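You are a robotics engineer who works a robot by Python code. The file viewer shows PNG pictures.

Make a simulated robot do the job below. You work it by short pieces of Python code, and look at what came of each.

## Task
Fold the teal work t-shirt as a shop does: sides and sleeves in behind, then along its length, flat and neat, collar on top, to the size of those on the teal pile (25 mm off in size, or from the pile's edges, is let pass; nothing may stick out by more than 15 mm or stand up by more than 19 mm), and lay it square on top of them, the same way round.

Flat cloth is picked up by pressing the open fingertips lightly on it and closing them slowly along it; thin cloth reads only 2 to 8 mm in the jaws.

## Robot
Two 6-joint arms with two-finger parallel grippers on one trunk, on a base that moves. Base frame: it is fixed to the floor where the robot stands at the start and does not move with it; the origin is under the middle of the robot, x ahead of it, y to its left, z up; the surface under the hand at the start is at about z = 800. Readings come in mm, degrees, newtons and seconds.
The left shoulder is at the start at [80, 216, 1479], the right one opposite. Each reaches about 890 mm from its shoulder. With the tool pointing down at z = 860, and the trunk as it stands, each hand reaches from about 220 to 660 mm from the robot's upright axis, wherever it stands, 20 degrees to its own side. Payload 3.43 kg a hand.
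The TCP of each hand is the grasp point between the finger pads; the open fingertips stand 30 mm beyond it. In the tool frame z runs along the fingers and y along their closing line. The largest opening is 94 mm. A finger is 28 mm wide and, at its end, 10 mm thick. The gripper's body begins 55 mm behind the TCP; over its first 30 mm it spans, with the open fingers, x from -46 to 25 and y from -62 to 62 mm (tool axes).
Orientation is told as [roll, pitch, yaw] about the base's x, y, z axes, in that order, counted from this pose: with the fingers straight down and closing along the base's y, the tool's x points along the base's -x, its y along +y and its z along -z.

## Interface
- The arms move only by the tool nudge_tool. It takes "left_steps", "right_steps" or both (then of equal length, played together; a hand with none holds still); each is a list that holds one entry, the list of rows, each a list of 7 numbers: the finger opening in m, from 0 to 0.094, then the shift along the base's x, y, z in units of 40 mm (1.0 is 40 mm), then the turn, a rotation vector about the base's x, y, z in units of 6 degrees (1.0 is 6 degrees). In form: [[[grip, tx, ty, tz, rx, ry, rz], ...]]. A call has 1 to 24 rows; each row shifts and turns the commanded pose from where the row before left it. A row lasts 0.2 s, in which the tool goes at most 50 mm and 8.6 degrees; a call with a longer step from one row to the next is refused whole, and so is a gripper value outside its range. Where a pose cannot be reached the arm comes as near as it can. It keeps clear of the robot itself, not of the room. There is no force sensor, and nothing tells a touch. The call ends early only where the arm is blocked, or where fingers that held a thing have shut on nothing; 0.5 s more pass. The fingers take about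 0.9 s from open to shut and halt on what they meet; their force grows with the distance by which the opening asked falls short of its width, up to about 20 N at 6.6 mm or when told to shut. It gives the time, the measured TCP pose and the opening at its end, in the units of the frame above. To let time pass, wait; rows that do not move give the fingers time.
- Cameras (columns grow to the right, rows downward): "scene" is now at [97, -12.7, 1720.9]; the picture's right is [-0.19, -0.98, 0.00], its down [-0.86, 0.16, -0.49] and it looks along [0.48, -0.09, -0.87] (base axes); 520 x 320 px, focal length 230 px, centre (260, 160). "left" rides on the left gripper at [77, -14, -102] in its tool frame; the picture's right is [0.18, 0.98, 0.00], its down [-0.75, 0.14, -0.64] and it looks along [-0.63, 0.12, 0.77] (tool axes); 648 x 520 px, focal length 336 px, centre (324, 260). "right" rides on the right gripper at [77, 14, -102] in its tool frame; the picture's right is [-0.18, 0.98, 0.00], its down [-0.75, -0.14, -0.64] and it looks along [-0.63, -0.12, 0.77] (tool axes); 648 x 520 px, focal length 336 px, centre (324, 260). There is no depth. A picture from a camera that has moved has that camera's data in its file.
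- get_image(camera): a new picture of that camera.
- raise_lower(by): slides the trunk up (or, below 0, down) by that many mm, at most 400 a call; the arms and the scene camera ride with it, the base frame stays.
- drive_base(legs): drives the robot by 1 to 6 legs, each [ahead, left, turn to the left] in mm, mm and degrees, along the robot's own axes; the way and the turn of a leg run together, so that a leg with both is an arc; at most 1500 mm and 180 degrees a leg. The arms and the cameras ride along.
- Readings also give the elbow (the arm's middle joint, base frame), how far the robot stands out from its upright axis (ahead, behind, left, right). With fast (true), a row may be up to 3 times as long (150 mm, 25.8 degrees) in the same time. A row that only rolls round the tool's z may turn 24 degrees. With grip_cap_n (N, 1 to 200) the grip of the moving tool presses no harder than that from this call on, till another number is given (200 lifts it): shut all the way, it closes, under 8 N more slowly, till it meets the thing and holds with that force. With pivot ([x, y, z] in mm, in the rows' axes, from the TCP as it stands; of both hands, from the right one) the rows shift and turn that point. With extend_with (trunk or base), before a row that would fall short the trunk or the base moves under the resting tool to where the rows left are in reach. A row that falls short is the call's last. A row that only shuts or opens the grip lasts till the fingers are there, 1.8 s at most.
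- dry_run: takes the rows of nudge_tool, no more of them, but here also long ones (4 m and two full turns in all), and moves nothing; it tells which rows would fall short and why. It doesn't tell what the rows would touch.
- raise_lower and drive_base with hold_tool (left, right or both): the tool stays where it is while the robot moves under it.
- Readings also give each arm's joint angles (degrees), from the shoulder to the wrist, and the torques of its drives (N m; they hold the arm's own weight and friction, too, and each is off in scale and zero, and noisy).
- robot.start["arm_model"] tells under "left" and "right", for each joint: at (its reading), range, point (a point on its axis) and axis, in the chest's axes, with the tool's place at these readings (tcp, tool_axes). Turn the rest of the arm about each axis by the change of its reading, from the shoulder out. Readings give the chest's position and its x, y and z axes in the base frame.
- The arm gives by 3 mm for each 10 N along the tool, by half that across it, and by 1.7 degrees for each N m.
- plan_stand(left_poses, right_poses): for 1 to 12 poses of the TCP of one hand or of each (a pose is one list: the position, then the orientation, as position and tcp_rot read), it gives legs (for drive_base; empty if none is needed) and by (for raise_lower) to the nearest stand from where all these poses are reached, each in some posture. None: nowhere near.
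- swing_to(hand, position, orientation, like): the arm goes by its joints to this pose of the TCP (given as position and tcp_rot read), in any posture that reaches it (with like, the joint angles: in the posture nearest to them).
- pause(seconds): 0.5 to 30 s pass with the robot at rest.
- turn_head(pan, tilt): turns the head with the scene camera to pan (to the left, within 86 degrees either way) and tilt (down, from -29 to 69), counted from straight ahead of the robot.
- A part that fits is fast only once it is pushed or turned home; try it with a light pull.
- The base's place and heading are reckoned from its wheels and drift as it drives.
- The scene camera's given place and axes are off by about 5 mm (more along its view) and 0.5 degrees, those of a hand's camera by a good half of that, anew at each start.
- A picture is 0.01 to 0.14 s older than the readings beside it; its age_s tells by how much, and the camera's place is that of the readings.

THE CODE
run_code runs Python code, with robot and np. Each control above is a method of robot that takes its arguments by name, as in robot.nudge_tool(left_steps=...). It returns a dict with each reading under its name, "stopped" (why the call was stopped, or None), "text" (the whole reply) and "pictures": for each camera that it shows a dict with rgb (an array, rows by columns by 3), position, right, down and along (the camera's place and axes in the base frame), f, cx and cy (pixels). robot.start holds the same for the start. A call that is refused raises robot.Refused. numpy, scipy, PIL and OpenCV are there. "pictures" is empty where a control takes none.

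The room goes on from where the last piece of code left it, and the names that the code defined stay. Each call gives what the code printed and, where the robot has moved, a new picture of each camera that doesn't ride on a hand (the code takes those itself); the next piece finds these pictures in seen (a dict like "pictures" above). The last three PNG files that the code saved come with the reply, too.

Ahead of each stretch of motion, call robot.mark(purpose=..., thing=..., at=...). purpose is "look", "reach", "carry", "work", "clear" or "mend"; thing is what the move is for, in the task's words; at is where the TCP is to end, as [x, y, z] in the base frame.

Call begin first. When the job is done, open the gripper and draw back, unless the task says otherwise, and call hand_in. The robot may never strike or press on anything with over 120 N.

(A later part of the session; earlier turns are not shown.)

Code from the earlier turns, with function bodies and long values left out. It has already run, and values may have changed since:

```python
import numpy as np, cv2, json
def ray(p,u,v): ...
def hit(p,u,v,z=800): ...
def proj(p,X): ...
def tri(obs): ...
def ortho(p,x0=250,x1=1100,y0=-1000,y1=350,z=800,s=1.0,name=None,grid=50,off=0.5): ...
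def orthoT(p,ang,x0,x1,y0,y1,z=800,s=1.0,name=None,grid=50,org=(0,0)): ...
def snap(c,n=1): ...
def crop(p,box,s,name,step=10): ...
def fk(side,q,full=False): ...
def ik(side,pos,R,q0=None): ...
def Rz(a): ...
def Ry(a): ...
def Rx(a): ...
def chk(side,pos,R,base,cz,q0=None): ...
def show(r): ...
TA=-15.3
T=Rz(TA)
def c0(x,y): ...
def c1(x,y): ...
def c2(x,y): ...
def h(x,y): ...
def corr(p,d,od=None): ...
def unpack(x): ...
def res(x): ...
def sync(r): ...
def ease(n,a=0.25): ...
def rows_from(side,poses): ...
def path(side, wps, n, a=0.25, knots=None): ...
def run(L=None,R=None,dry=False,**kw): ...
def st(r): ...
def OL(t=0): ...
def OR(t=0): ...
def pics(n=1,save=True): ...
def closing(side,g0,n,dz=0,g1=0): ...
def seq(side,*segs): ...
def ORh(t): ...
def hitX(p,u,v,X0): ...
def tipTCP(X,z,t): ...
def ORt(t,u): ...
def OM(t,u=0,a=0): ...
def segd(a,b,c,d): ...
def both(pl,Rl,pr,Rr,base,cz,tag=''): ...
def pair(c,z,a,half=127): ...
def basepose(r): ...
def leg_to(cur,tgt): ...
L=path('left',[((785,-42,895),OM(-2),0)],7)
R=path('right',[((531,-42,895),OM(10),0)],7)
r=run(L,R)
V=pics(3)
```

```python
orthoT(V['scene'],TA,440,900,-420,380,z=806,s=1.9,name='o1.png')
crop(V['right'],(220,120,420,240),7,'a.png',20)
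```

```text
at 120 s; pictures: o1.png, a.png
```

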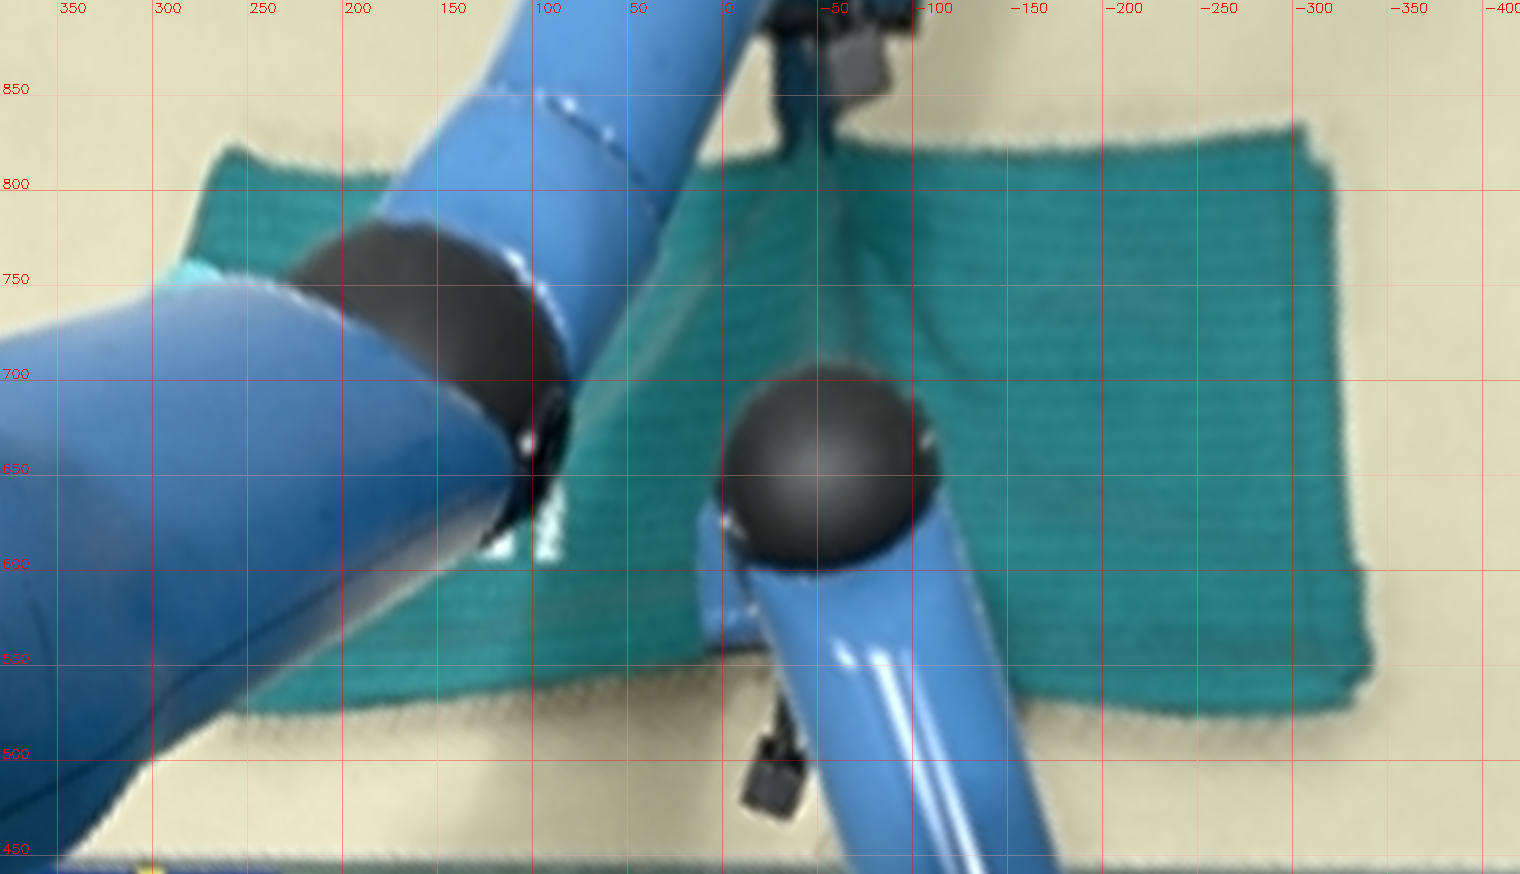

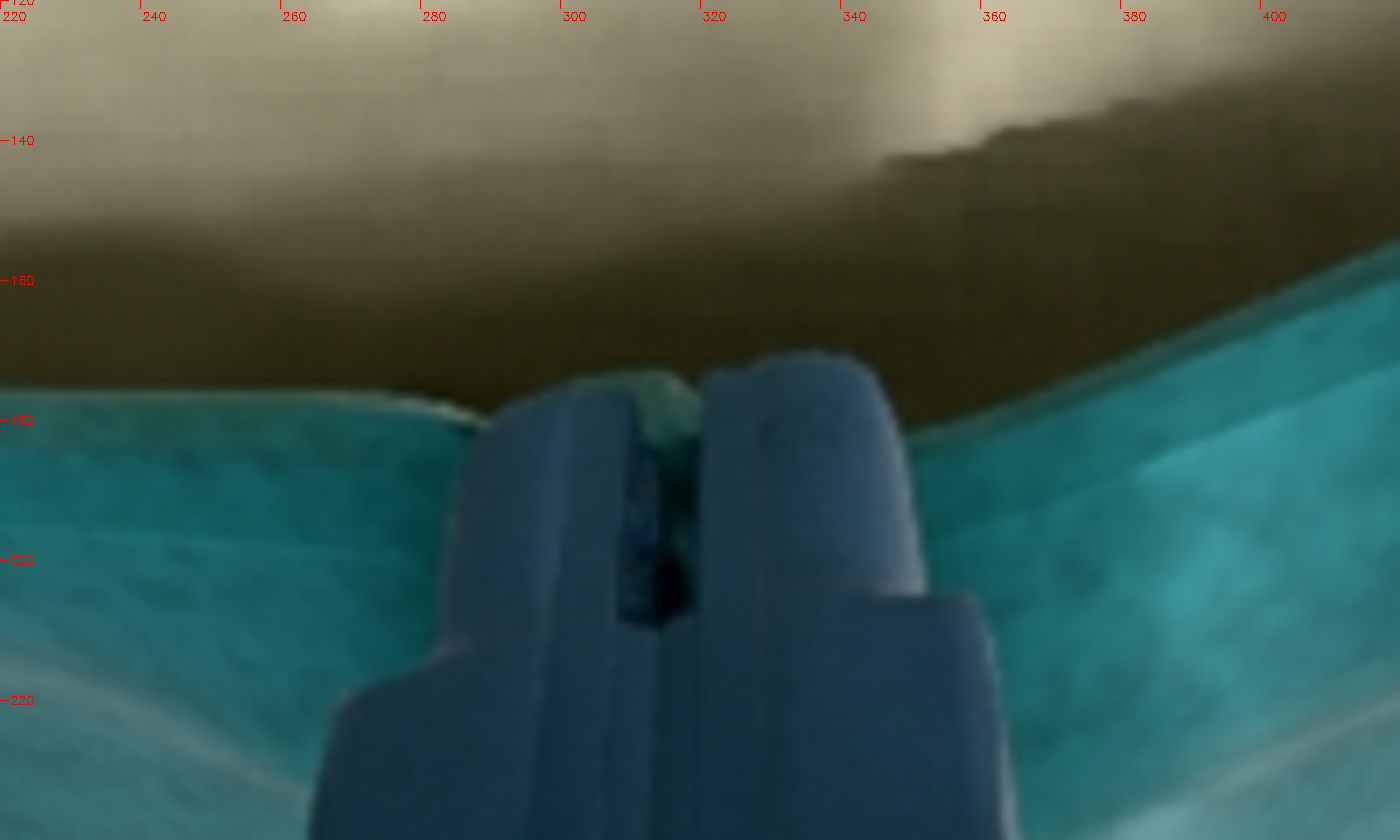

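```python
robot.mark(purpose='mend',thing='teal work t-shirt: grip the raised fold with all its layers',at=list(T@np.array([767,-42,840.])))
L=seq('left',([((785,-42,918),OM(-1),0)],4),([((785,-42,866),OM(-2),0)],6),([((784,-42,862),OM(-2),76)],4,0))
R=seq('right',([((531,-42,940),OM(10),0)],4),([((531,-42,862),OM(10),0)],6),([((532,-42,858),OM(9),76)],4,0))
d=run(L,R,dry=True)
if 'every row' in d['text']:
    r=run(L,R)
    V=pics(3)
    orthoT(V['scene'],TA,440,900,-420,380,z=806,s=1.9,name='o1.png')
```

```text
every row is in reach
left [785.4 -42.4 862.2] err [ 1.4 -0.4  0.2] rot err [-0.1  0.2  0.1] open 76.4 tq [-0.5, 15.27, -1.32, 4.22, -0.03, -0.17, -0.03]
right [532.  -42.6 857.9] err [ 0.  -0.6 -0.1] rot err [ 0.2  0.  -0.2] open 75.7 tq [0.79, 13.01, 0.38, 7.52, 0.03, 0.27, -0.02]
t 122.8 chest [ 124.6   32.2 1405.2]
at 123 s; pictures: scene, l.png, r.png, o1.png
```

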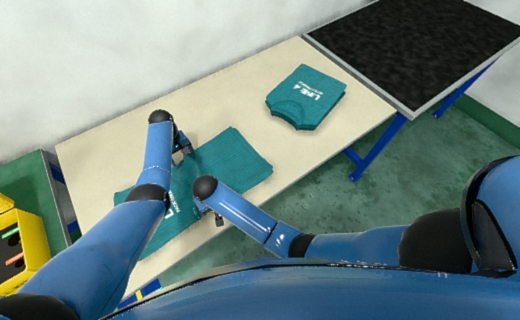

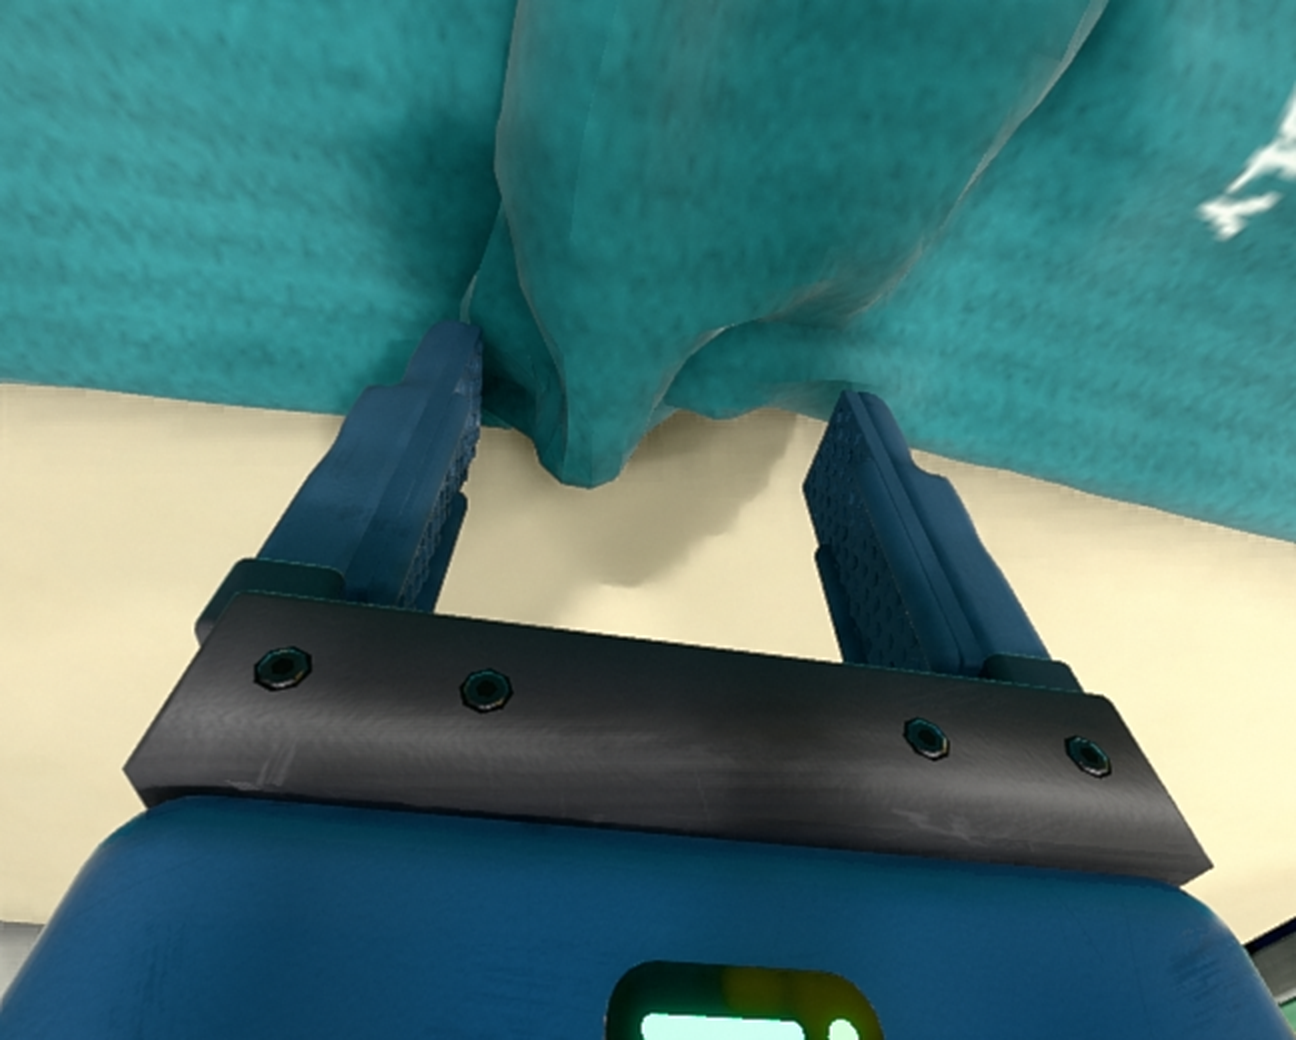

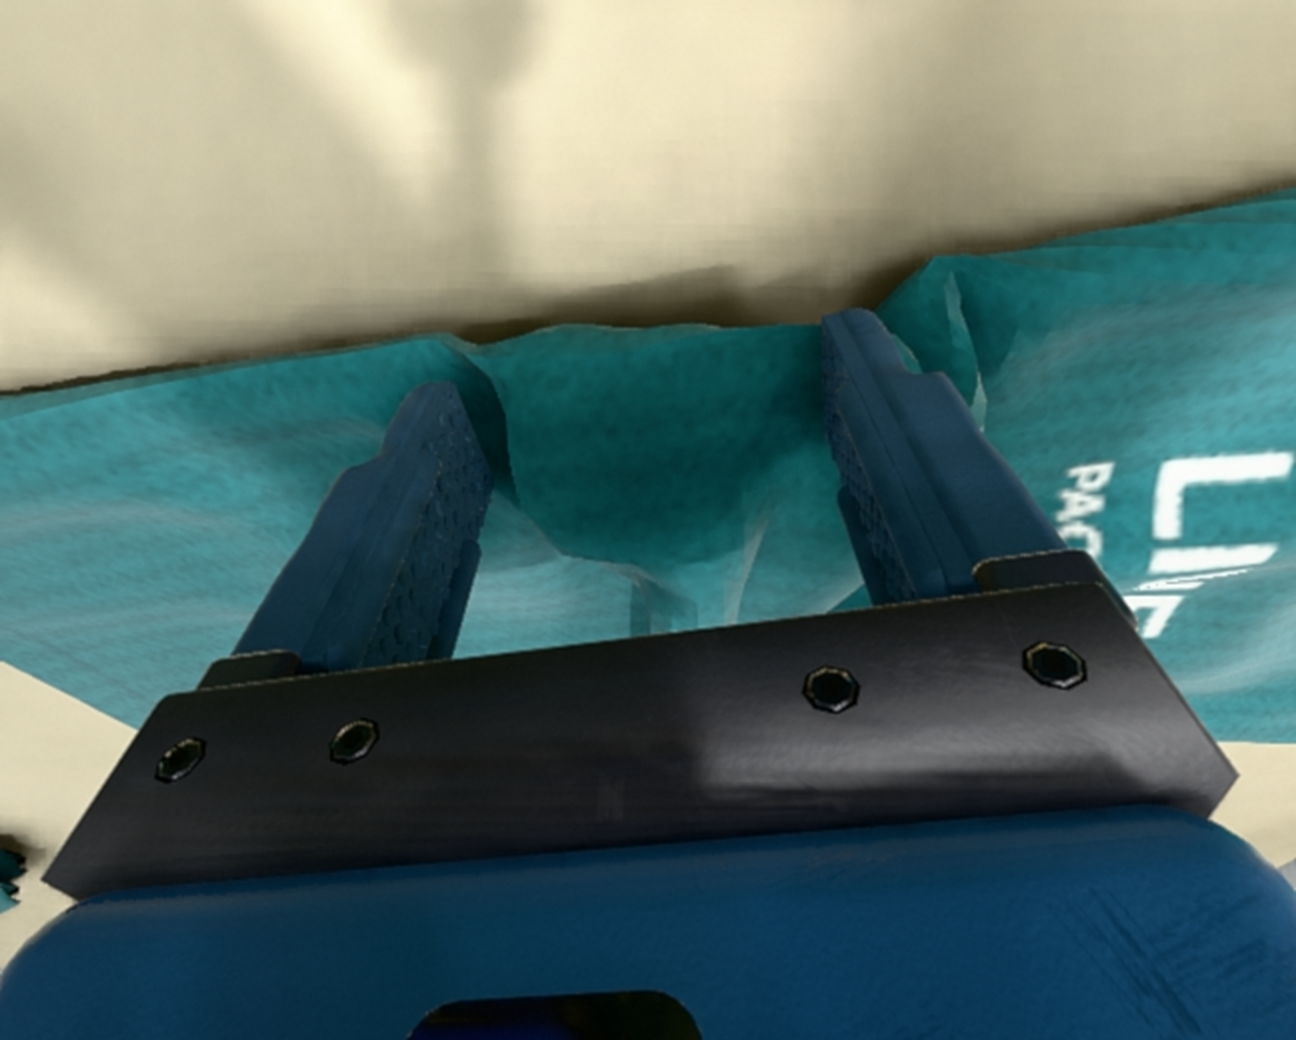

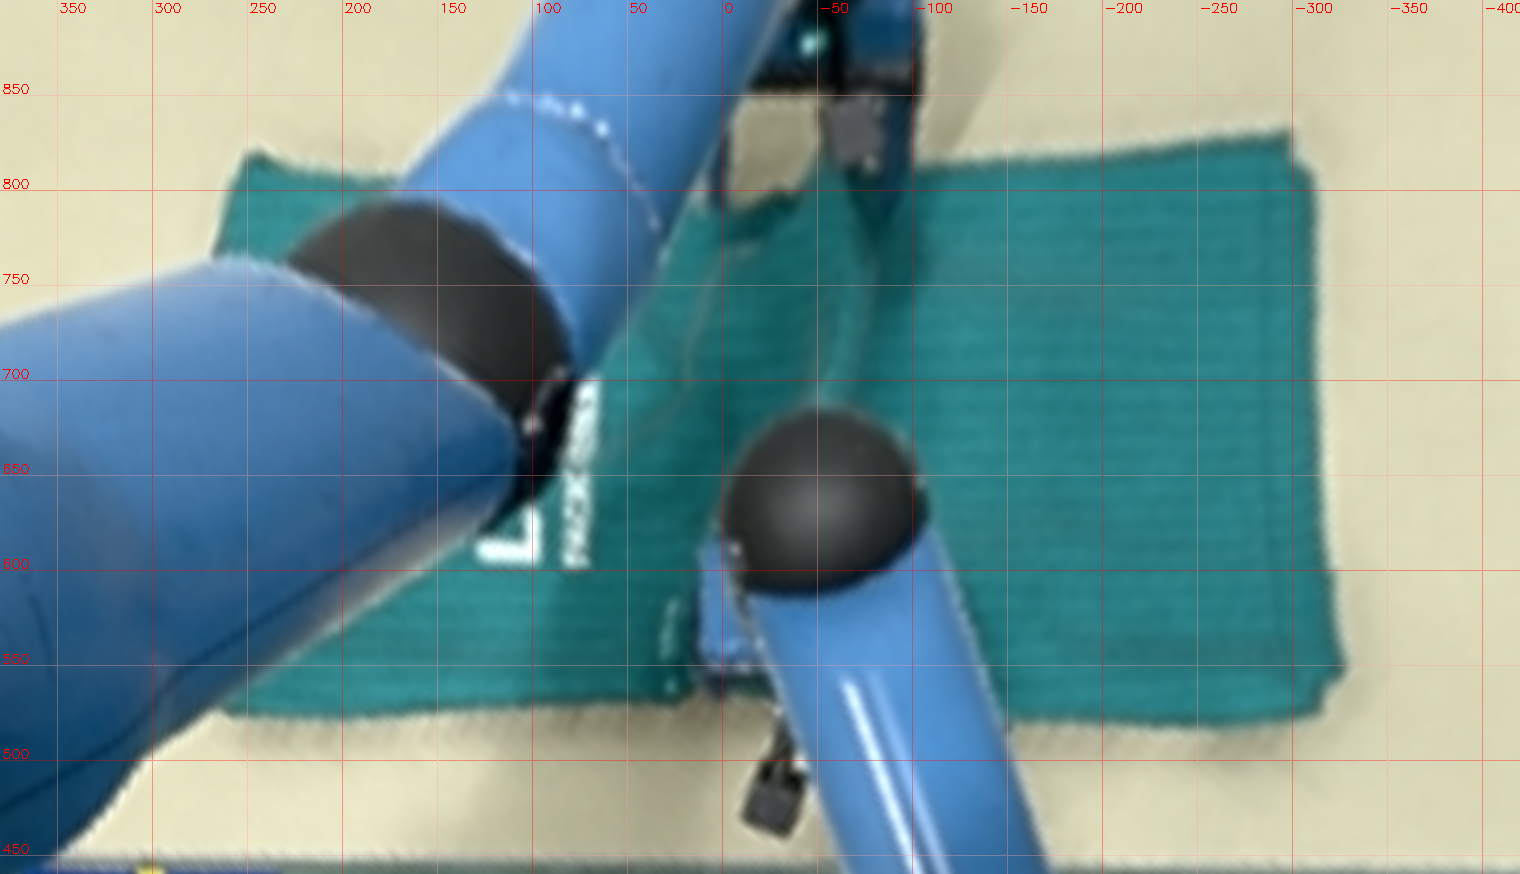

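```python
for xy in [(435,335),(480,345),(560,326),(700,325),(870,312),(935,258)]: print(xy,[T.T@hit(V['right'],xy[0]/2,xy[1]/2,z) for z in (805,820)])
for xy in [(340,415),(510,428),(590,487),(670,408),(790,410),(910,447),(465,310),(497,160),(920,265),(1100,10)]: print(xy,[T.T@hit(V['left'],xy[0]/2,xy[1]/2,z) for z in (808,830,845)])
def enh(p,box,s,name):
    q=dict(p);g=p['rgb'].astype(float);q['rgb']=np.clip((g/190)**0.7*255,0,255).astype(np.uint8);crop(q,box,s,name,20)
enh(V['right'],(160,100,540,330),4,'a.png');enh(V['left'],(160,0,560,280),4,'b.png')
```

```text
(435, 335) [array([524.4, -91.5, 805. ]), array([515.7, -84.9, 820. ])]
(480, 345) [array([529.3, -82.2, 805. ]), array([520.1, -76.6, 820. ])]
(560, 326) [array([528.2, -61.9, 805. ]), array([519.1, -58.4, 820. ])]
(700, 325) [array([534.9, -29.4, 805. ]), array([525.1, -29.4, 820. ])]
(870, 312) [array([539.9,  10.6, 805. ]), array([529.5,   6.3, 820. ])]
(935, 258) [array([529. ,  24.1, 805. ]), array([519.8,  18.4, 820. ])]
(340, 415) [array([ 814.9, -121.2,  808. ]), array([ 800.8, -112.4,  830. ]), array([ 791.2, -106.5,  845. ])]
(510, 428) [array([810.6, -76.8, 808. ]), array([797.1, -74.2, 830. ]), array([787.9, -72.5, 845. ])]
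(590, 487) [array([825.8, -53.1, 808. ]), array([810.2, -53.8, 830. ]), array([799.5, -54.3, 845. ])]
(670, 408) [array([796.7, -35.9, 808. ]), array([785.2, -39. , 830. ]), array([777.3, -41.1, 845. ])]
(790, 410) [array([791.4,  -4.6, 808. ]), array([780.6, -12.1, 830. ]), array([773.2, -17.2, 845. ])]
(910, 447) [array([796.3,  31.4, 808. ]), array([784.8,  18.9, 830. ]), array([776.9,  10.4, 845. ])]
(465, 310) [array([780.1, -89.4, 808. ]), array([770.9, -85.1, 830. ]), array([764.6, -82.1, 845. ])]
(497, 160) [array([746.3, -83.6, 808. ]), array([741.8, -80.1, 830. ]), array([738.7, -77.6, 845. ])]
(920, 265) [array([750.,  13., 808.]), array([744.9,   3.1, 830. ]), array([741.5,  -3.7, 845. ])]
(1100, 10) [array([699.9,  26. , 808. ]), array([701.9,  14.2, 830. ]), array([703.2,   6.2, 845. ])]
at 123 s; pictures: a.png, b.png
```

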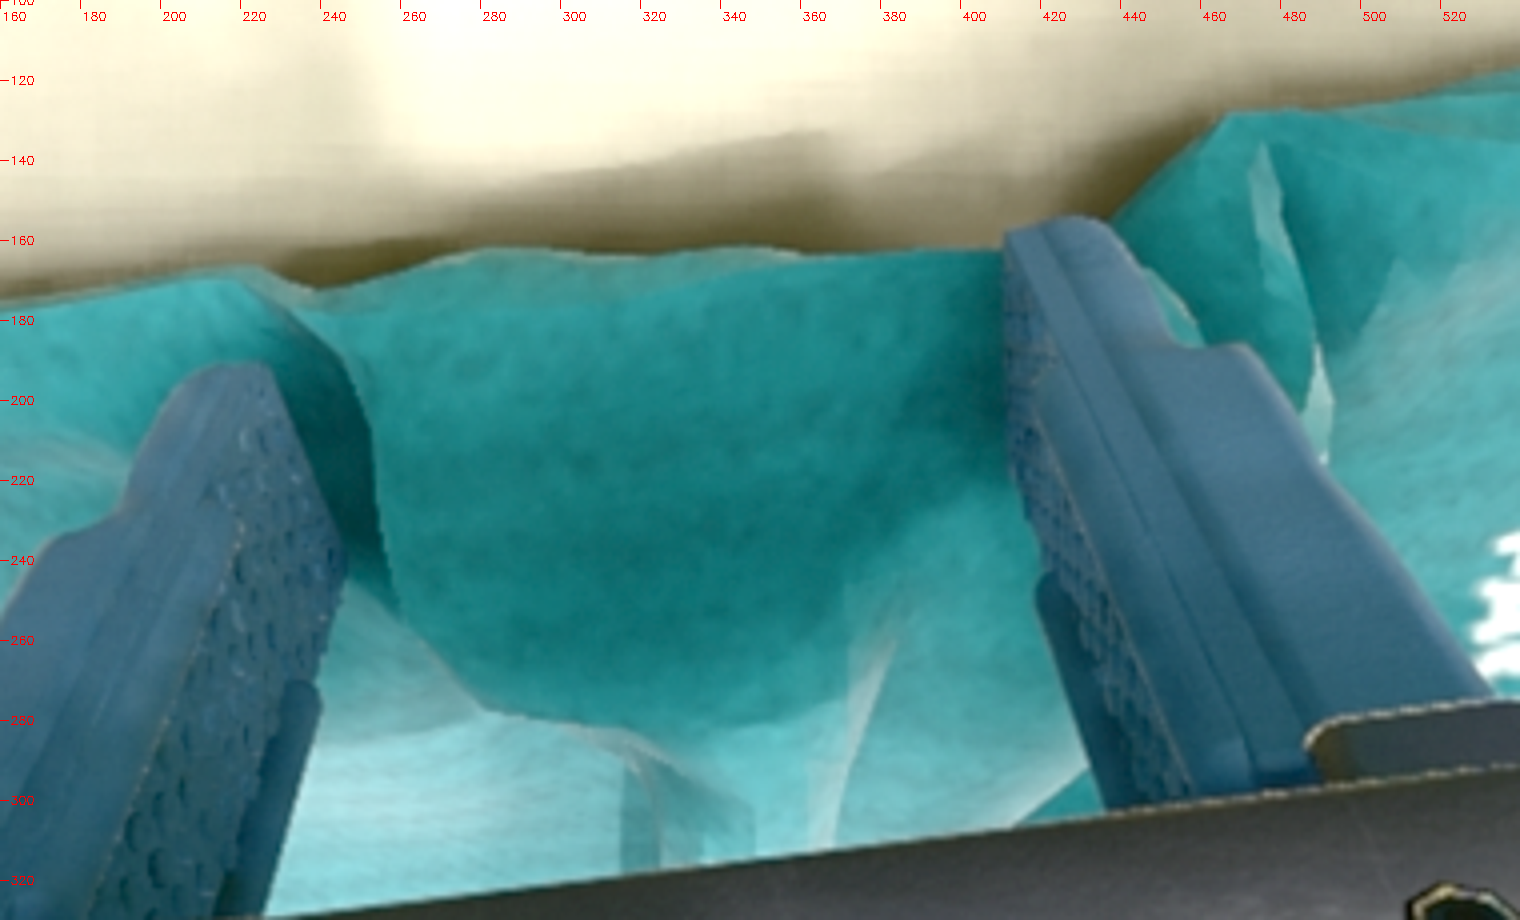

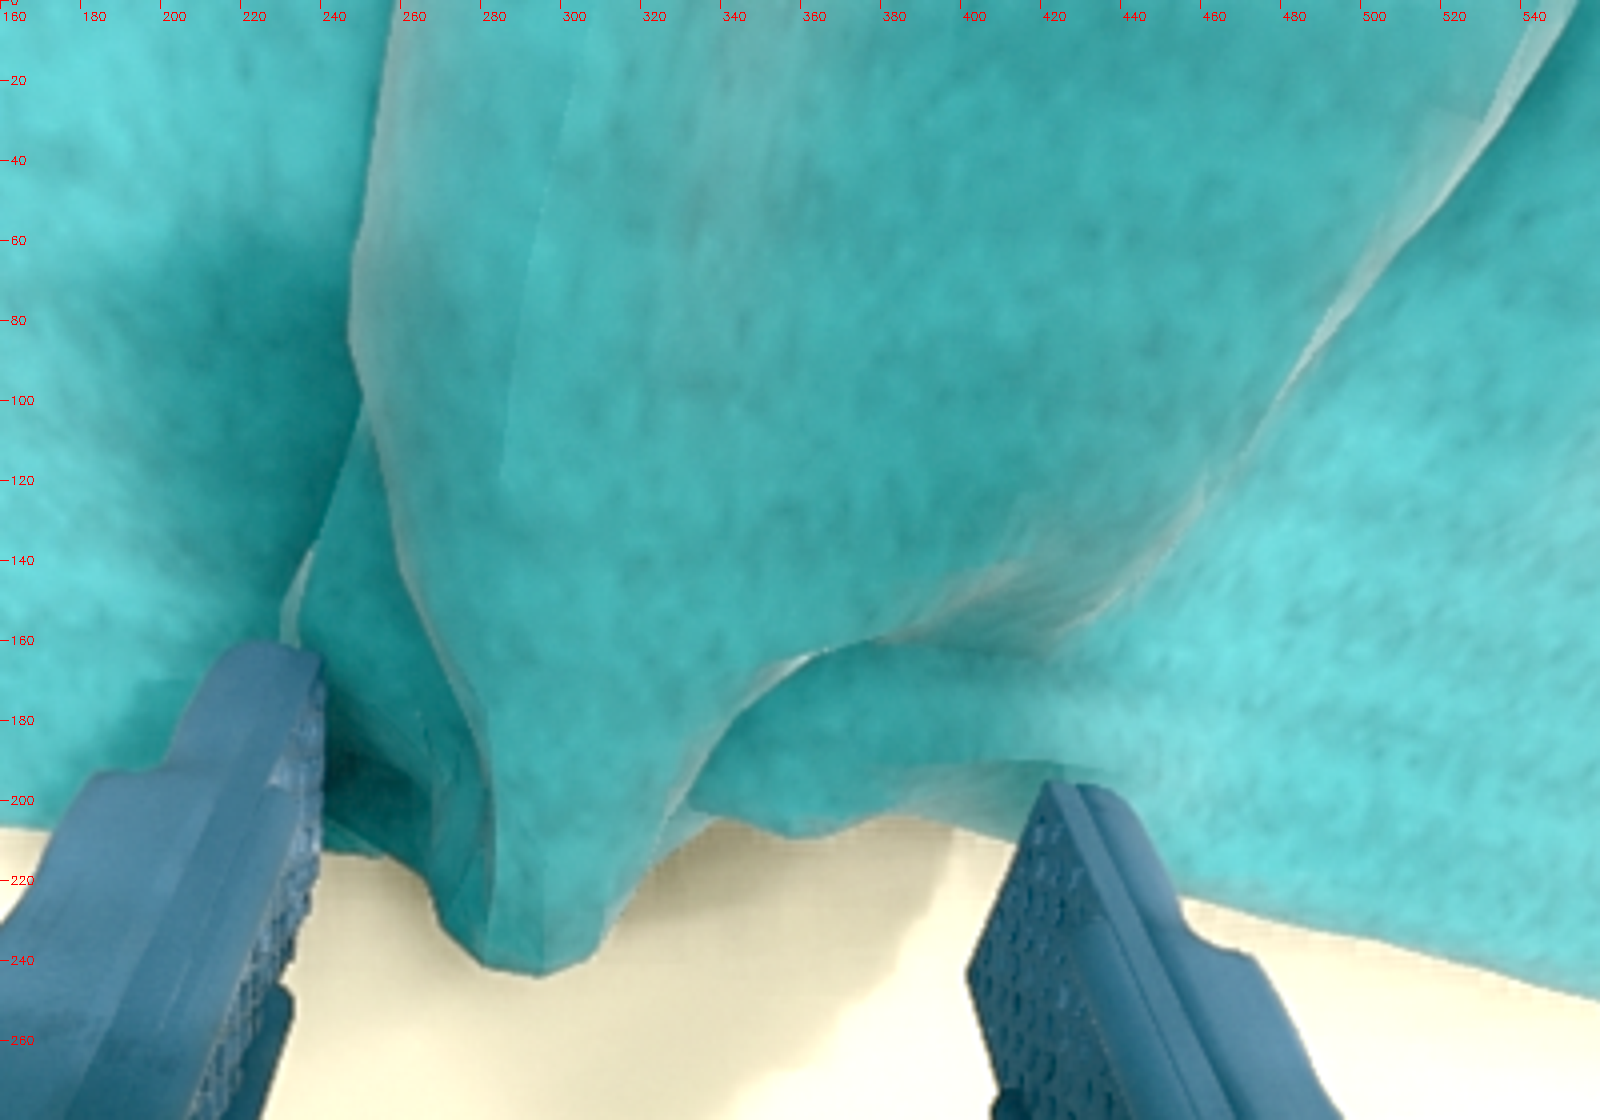

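```python
L=seq('left',([((779,-42,860),OM(-1),94)],2,0),([((775,-42,838),OM(-1),94)],4),([((775,-42,837),OM(-1),0)],8,0))
R=seq('right',([((536,-36,868),OM(9),94)],6),([((536,-36,868),OM(9),94)],8,0))
r=run(L,R)
V=pics(2)
```

```text
left [776.3 -42.1 838.3] err [ 1.3 -0.1  1.3] rot err [-0.2  0.4  0.1] open 10.7 tq [-0.98, 13.72, -1.06, 4.09, -0.13, 0.26, 0.03]
right [536.  -36.9 867.8] err [ 0.  -0.9 -0.2] rot err [ 0.2  0.  -0.2] open 92.6 tq [0.44, 12.73, 0.38, 7.82, -0.03, 0.17, 0.03]
t 128.9 chest [ 124.    32.4 1405.2]
at 130 s; pictures: scene, l.png, r.png
```

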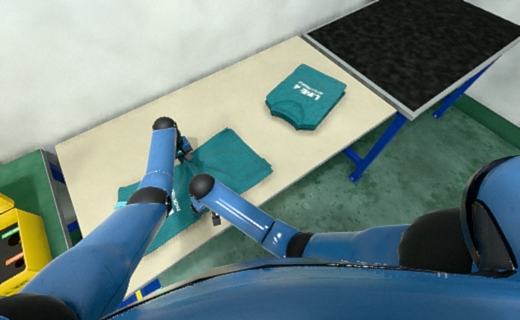

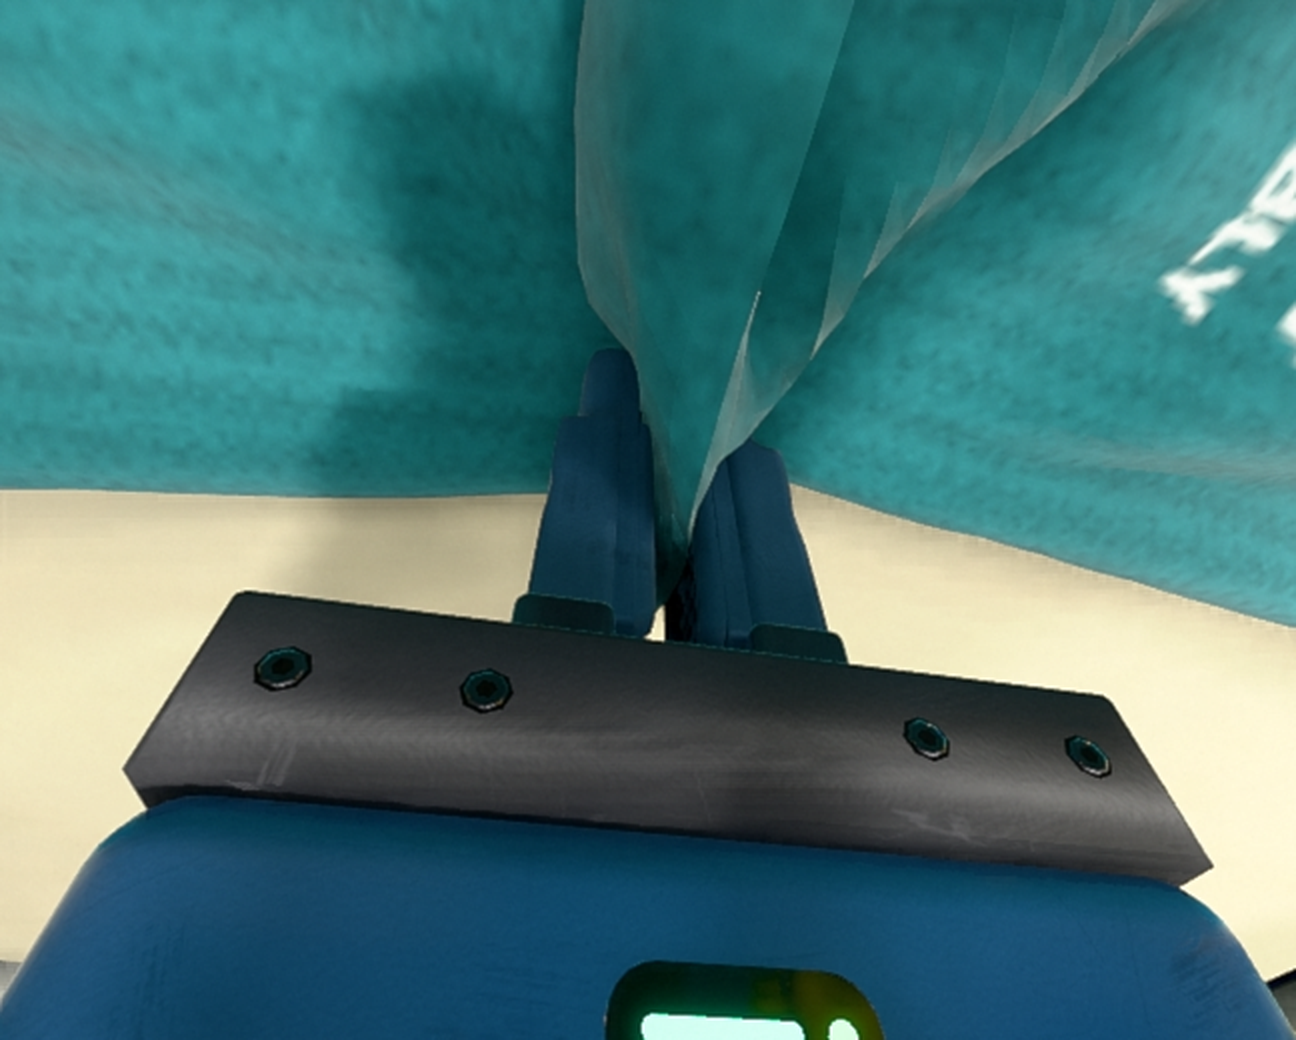

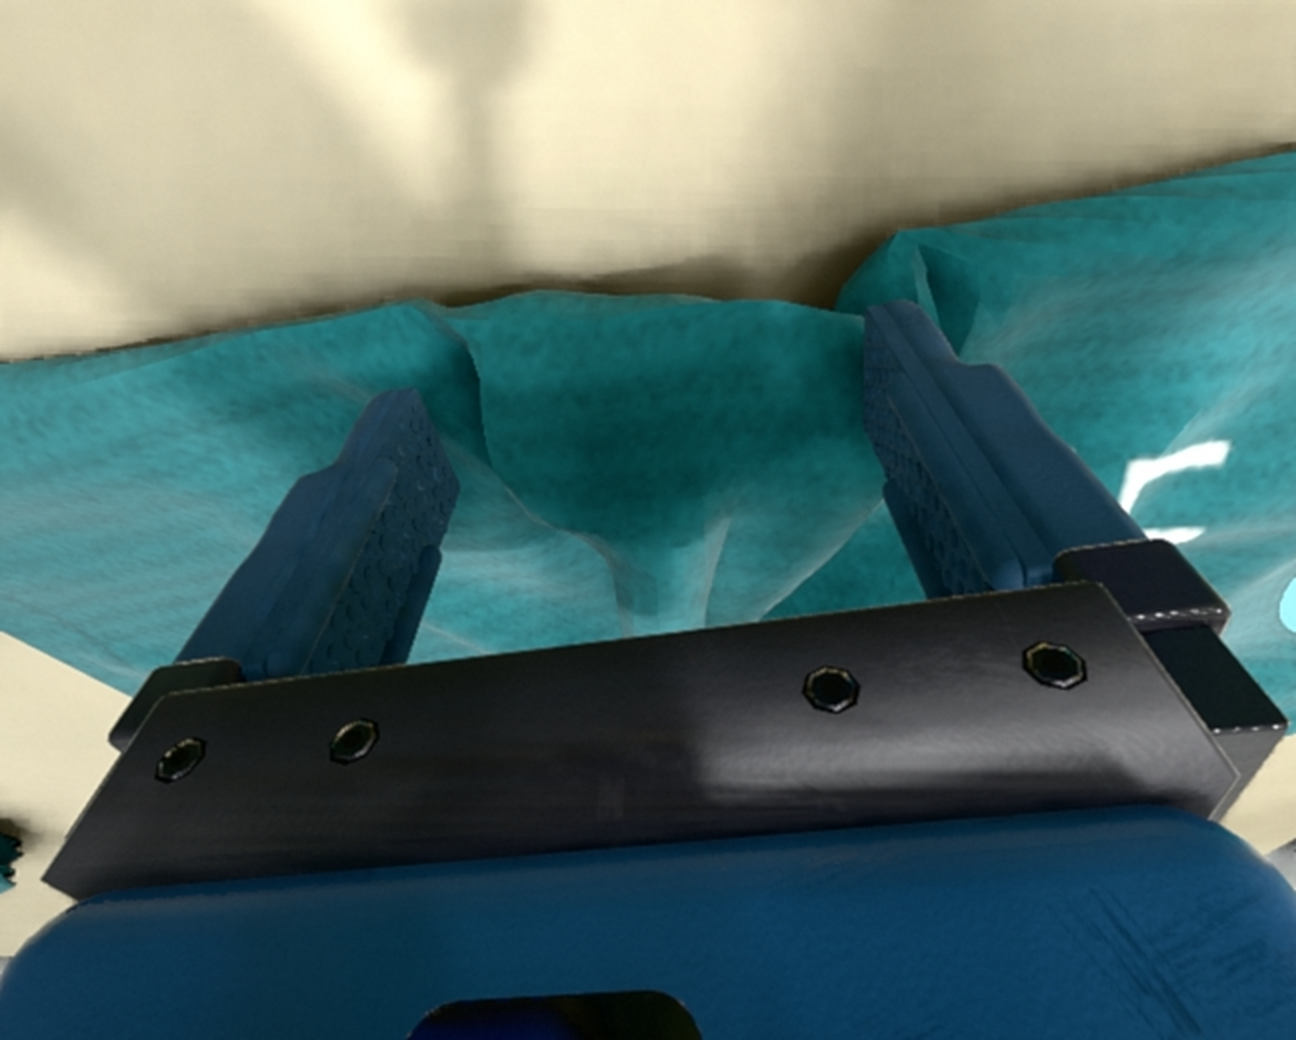

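```python
L=path('left',[((775,-42,895),OM(-1),0)],6)
r=run(L,None)
V=pics(3)
enh(V['right'],(160,90,540,330),4,'a.png')
```

```text
left [776.6 -42.  894.8] err [ 1.6  0.  -0.2] rot err [-0.2  0.4  0.1] open 10.1 tq [-0.59, 15.02, -0.84, 4.61, -0.1, -0.09, -0.08]
right [536.5 -37.  867.7] err [ 0.5 -1.  -0.3] rot err [ 0.2  0.  -0.2] open 92.6 tq [0.45, 12.66, 0.36, 7.83, -0.03, 0.18, 0.0]
t 131.2 chest [ 124.5   32.3 1405.2]
at 132 s; pictures: scene, l.png, r.png, a.png
```

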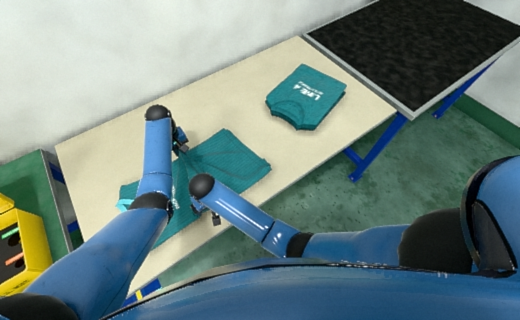

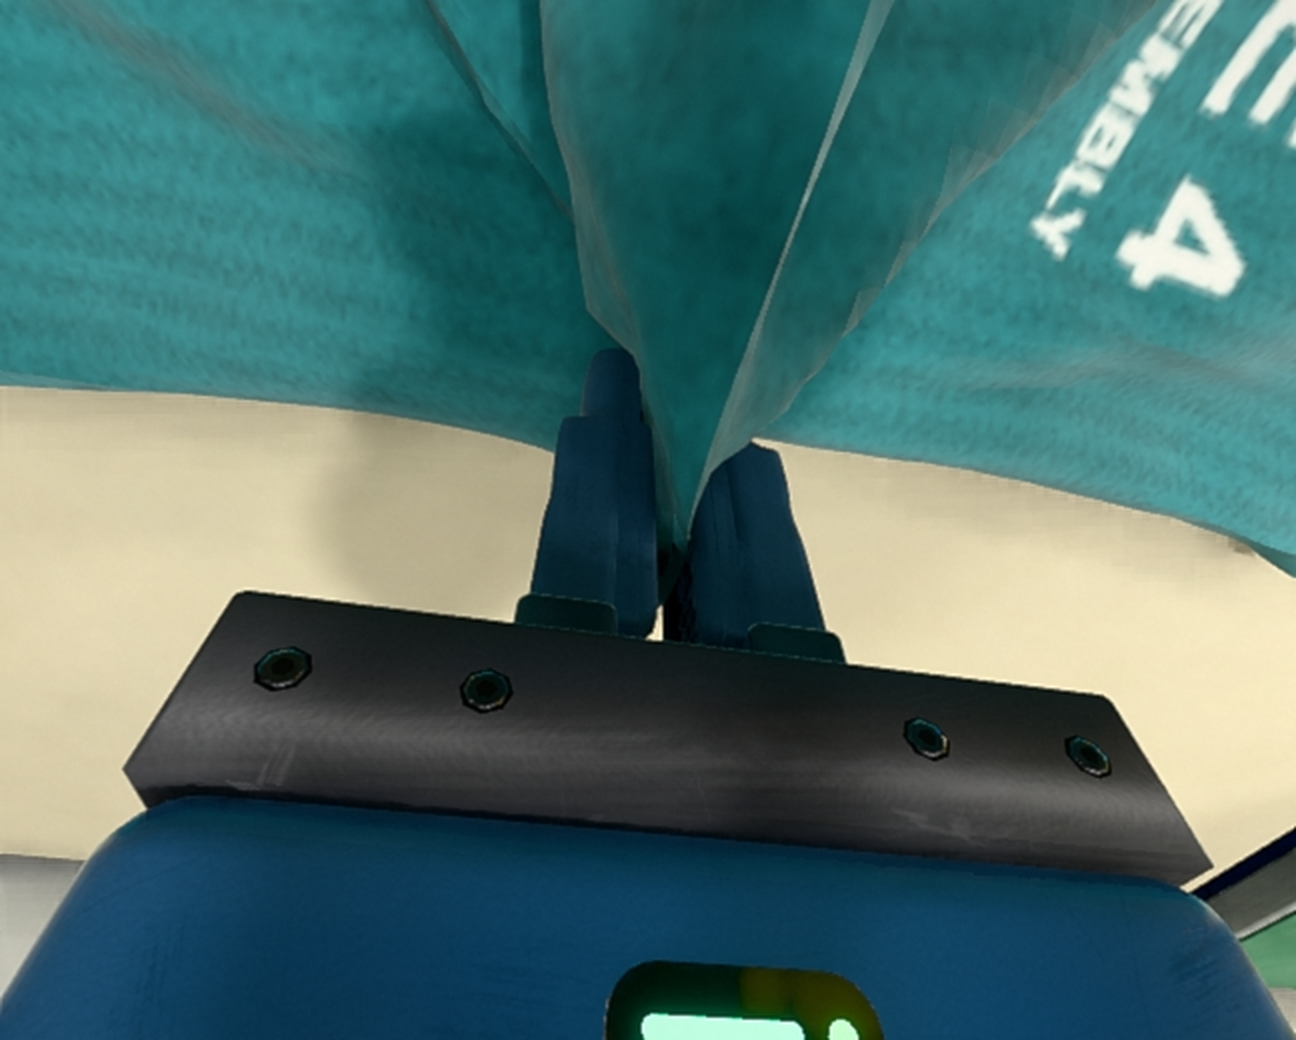

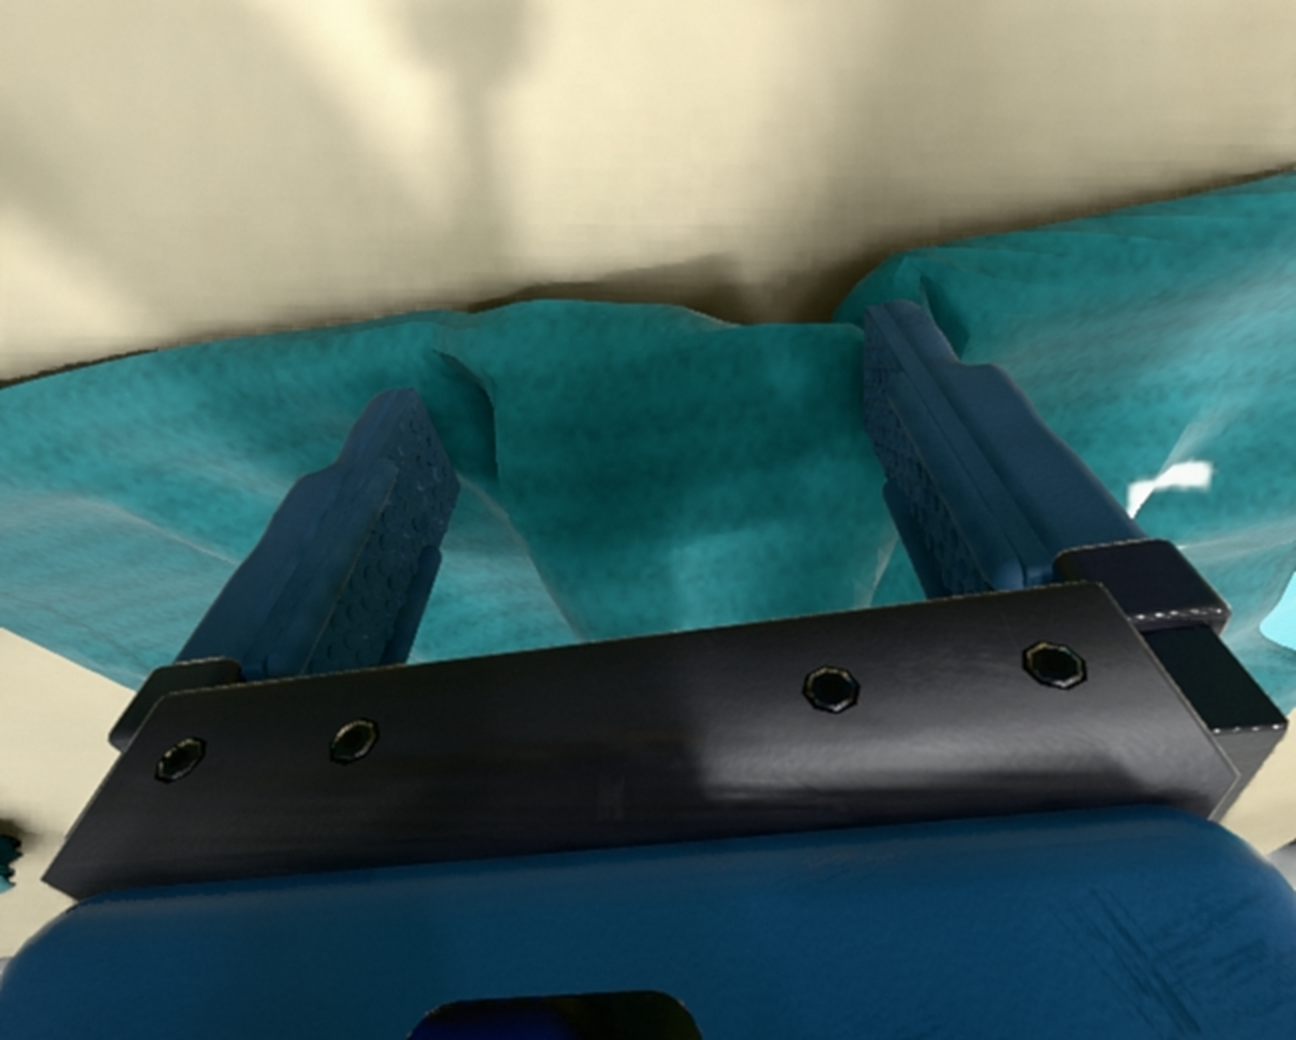

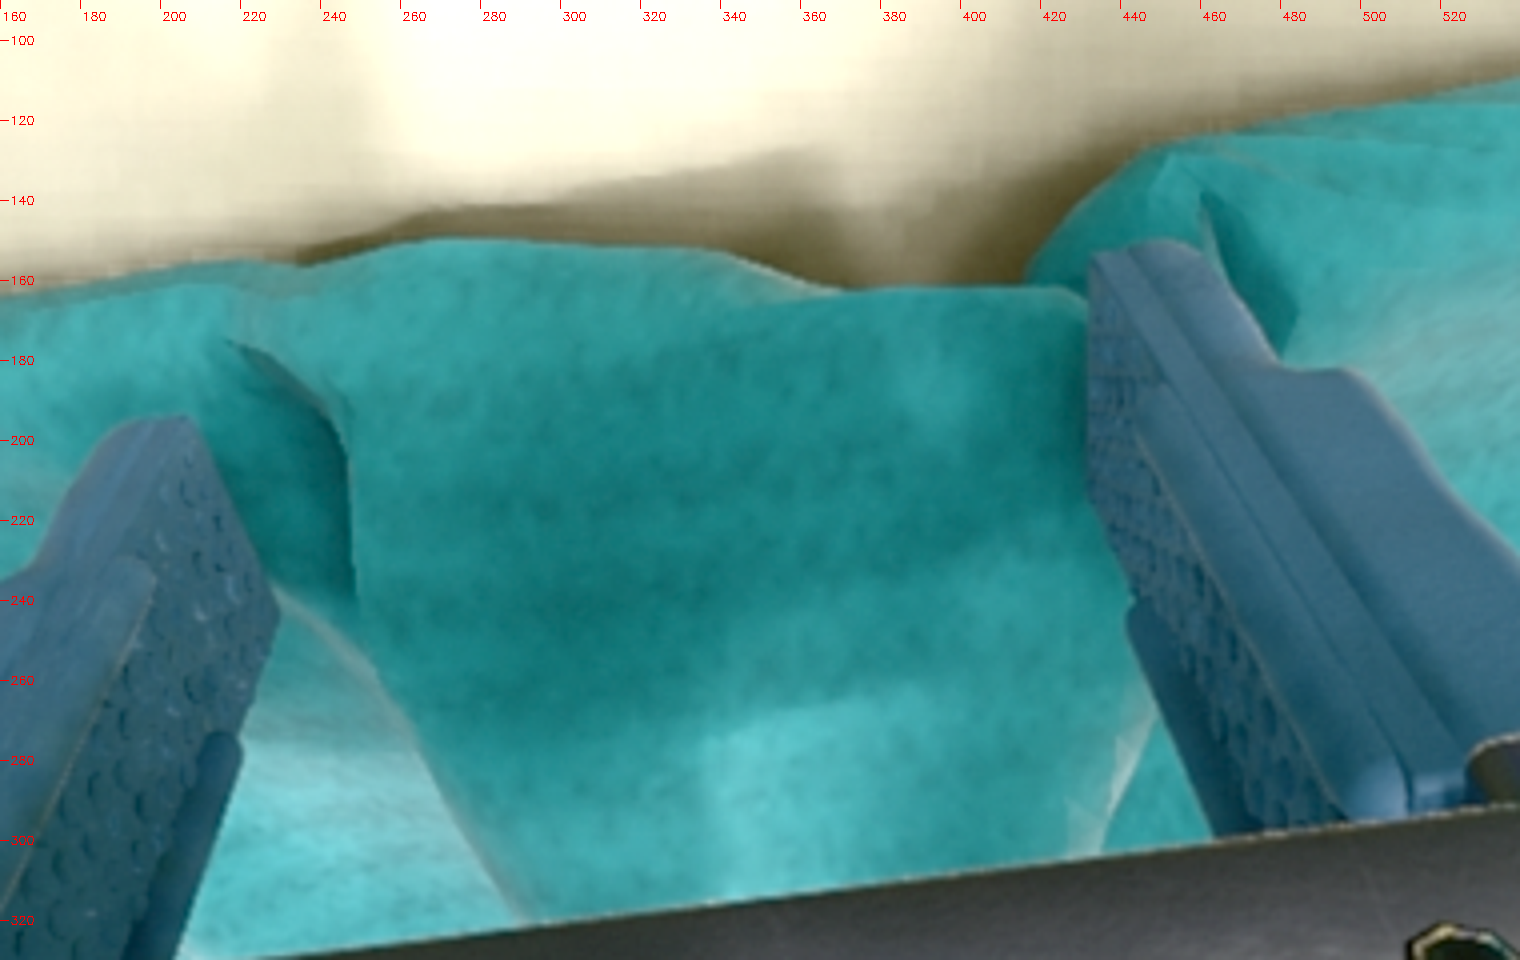

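```python
for xy in [(905,250),(833,318),(862,328),(740,322),(540,299),(470,312),(430,350),(495,400),(1296,172),(0,385)]: print(xy,[T.T@hit(V['right'],xy[0]/2,xy[1]/2,z) for z in (806,820,835)])
orthoT(V['scene'],TA,440,900,-420,380,z=806,s=1.9,name='o1.png')
A_=(124.5,32.3,-25.3)
for u in (0,-12): both((775,-42,895),OM(-1),(548,-18,849),OM(10,u),A_,1405,str(u))
both((775,-42,895),OM(-1,-8),(548,-18,849),OM(14,-12),A_,1405,'x')
```

```text
(905, 250) [array([535.2,  25.7, 806. ]), array([527. ,  21.1, 820. ]), array([518.2,  16.1, 835. ])]
(833, 318) [array([550.1,   9.4, 806. ]), array([540.5,   6.3, 820. ]), array([530.2,   2.9, 835. ])]
(862, 328) [array([554.6,  16.8, 806. ]), array([544.6,  13. , 820. ]), array([533.8,   8.9, 835. ])]
(740, 322) [array([546.3, -13.8, 806. ]), array([537. , -14.8, 820. ]), array([527.1, -15.8, 835. ])]
(540, 299) [array([529.7, -61.1, 806. ]), array([522. , -57.6, 820. ]), array([513.7, -53.8, 835. ])]
(470, 312) [array([529.5, -78.9, 806. ]), array([521.8, -73.7, 820. ]), array([513.6, -68.2, 835. ])]
(430, 350) [array([537.7, -93. , 806. ]), array([529.2, -86.5, 820. ]), array([520.2, -79.6, 835. ])]
(495, 400) [array([556.6, -82.6, 806. ]), array([546.4, -77. , 820. ]), array([535.4, -71.1, 835. ])]
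(1296, 172) [array([534.6, 108.8, 806. ]), array([526.4,  96.3, 820. ]), array([517.7,  82.9, 835. ])]
(0, 385) [array([ 524.2, -206.5,  806. ]), array([ 517. , -189.3,  820. ]), array([ 509.3, -170.9,  835. ])]
0 L [ -0.  32.   0.  61.   0. -94.  26.] 0.0 R [-49.  14.   0.  80.  -4. -85.  24.] 0.0 gap 113
-12 L [ -0.  32.   0.  61.   0. -94.  26.] 0.0 R [-54.  18.   0.  75. -15. -89.  27.] 0.0 gap 88
x L [  2.  30.   0.  65.   8. -92.  23.] 0.0 R [-54.  15.   0.  77. -17. -86.  28.] 0.0 gap 99
at 132 s; pictures: o1.png
```

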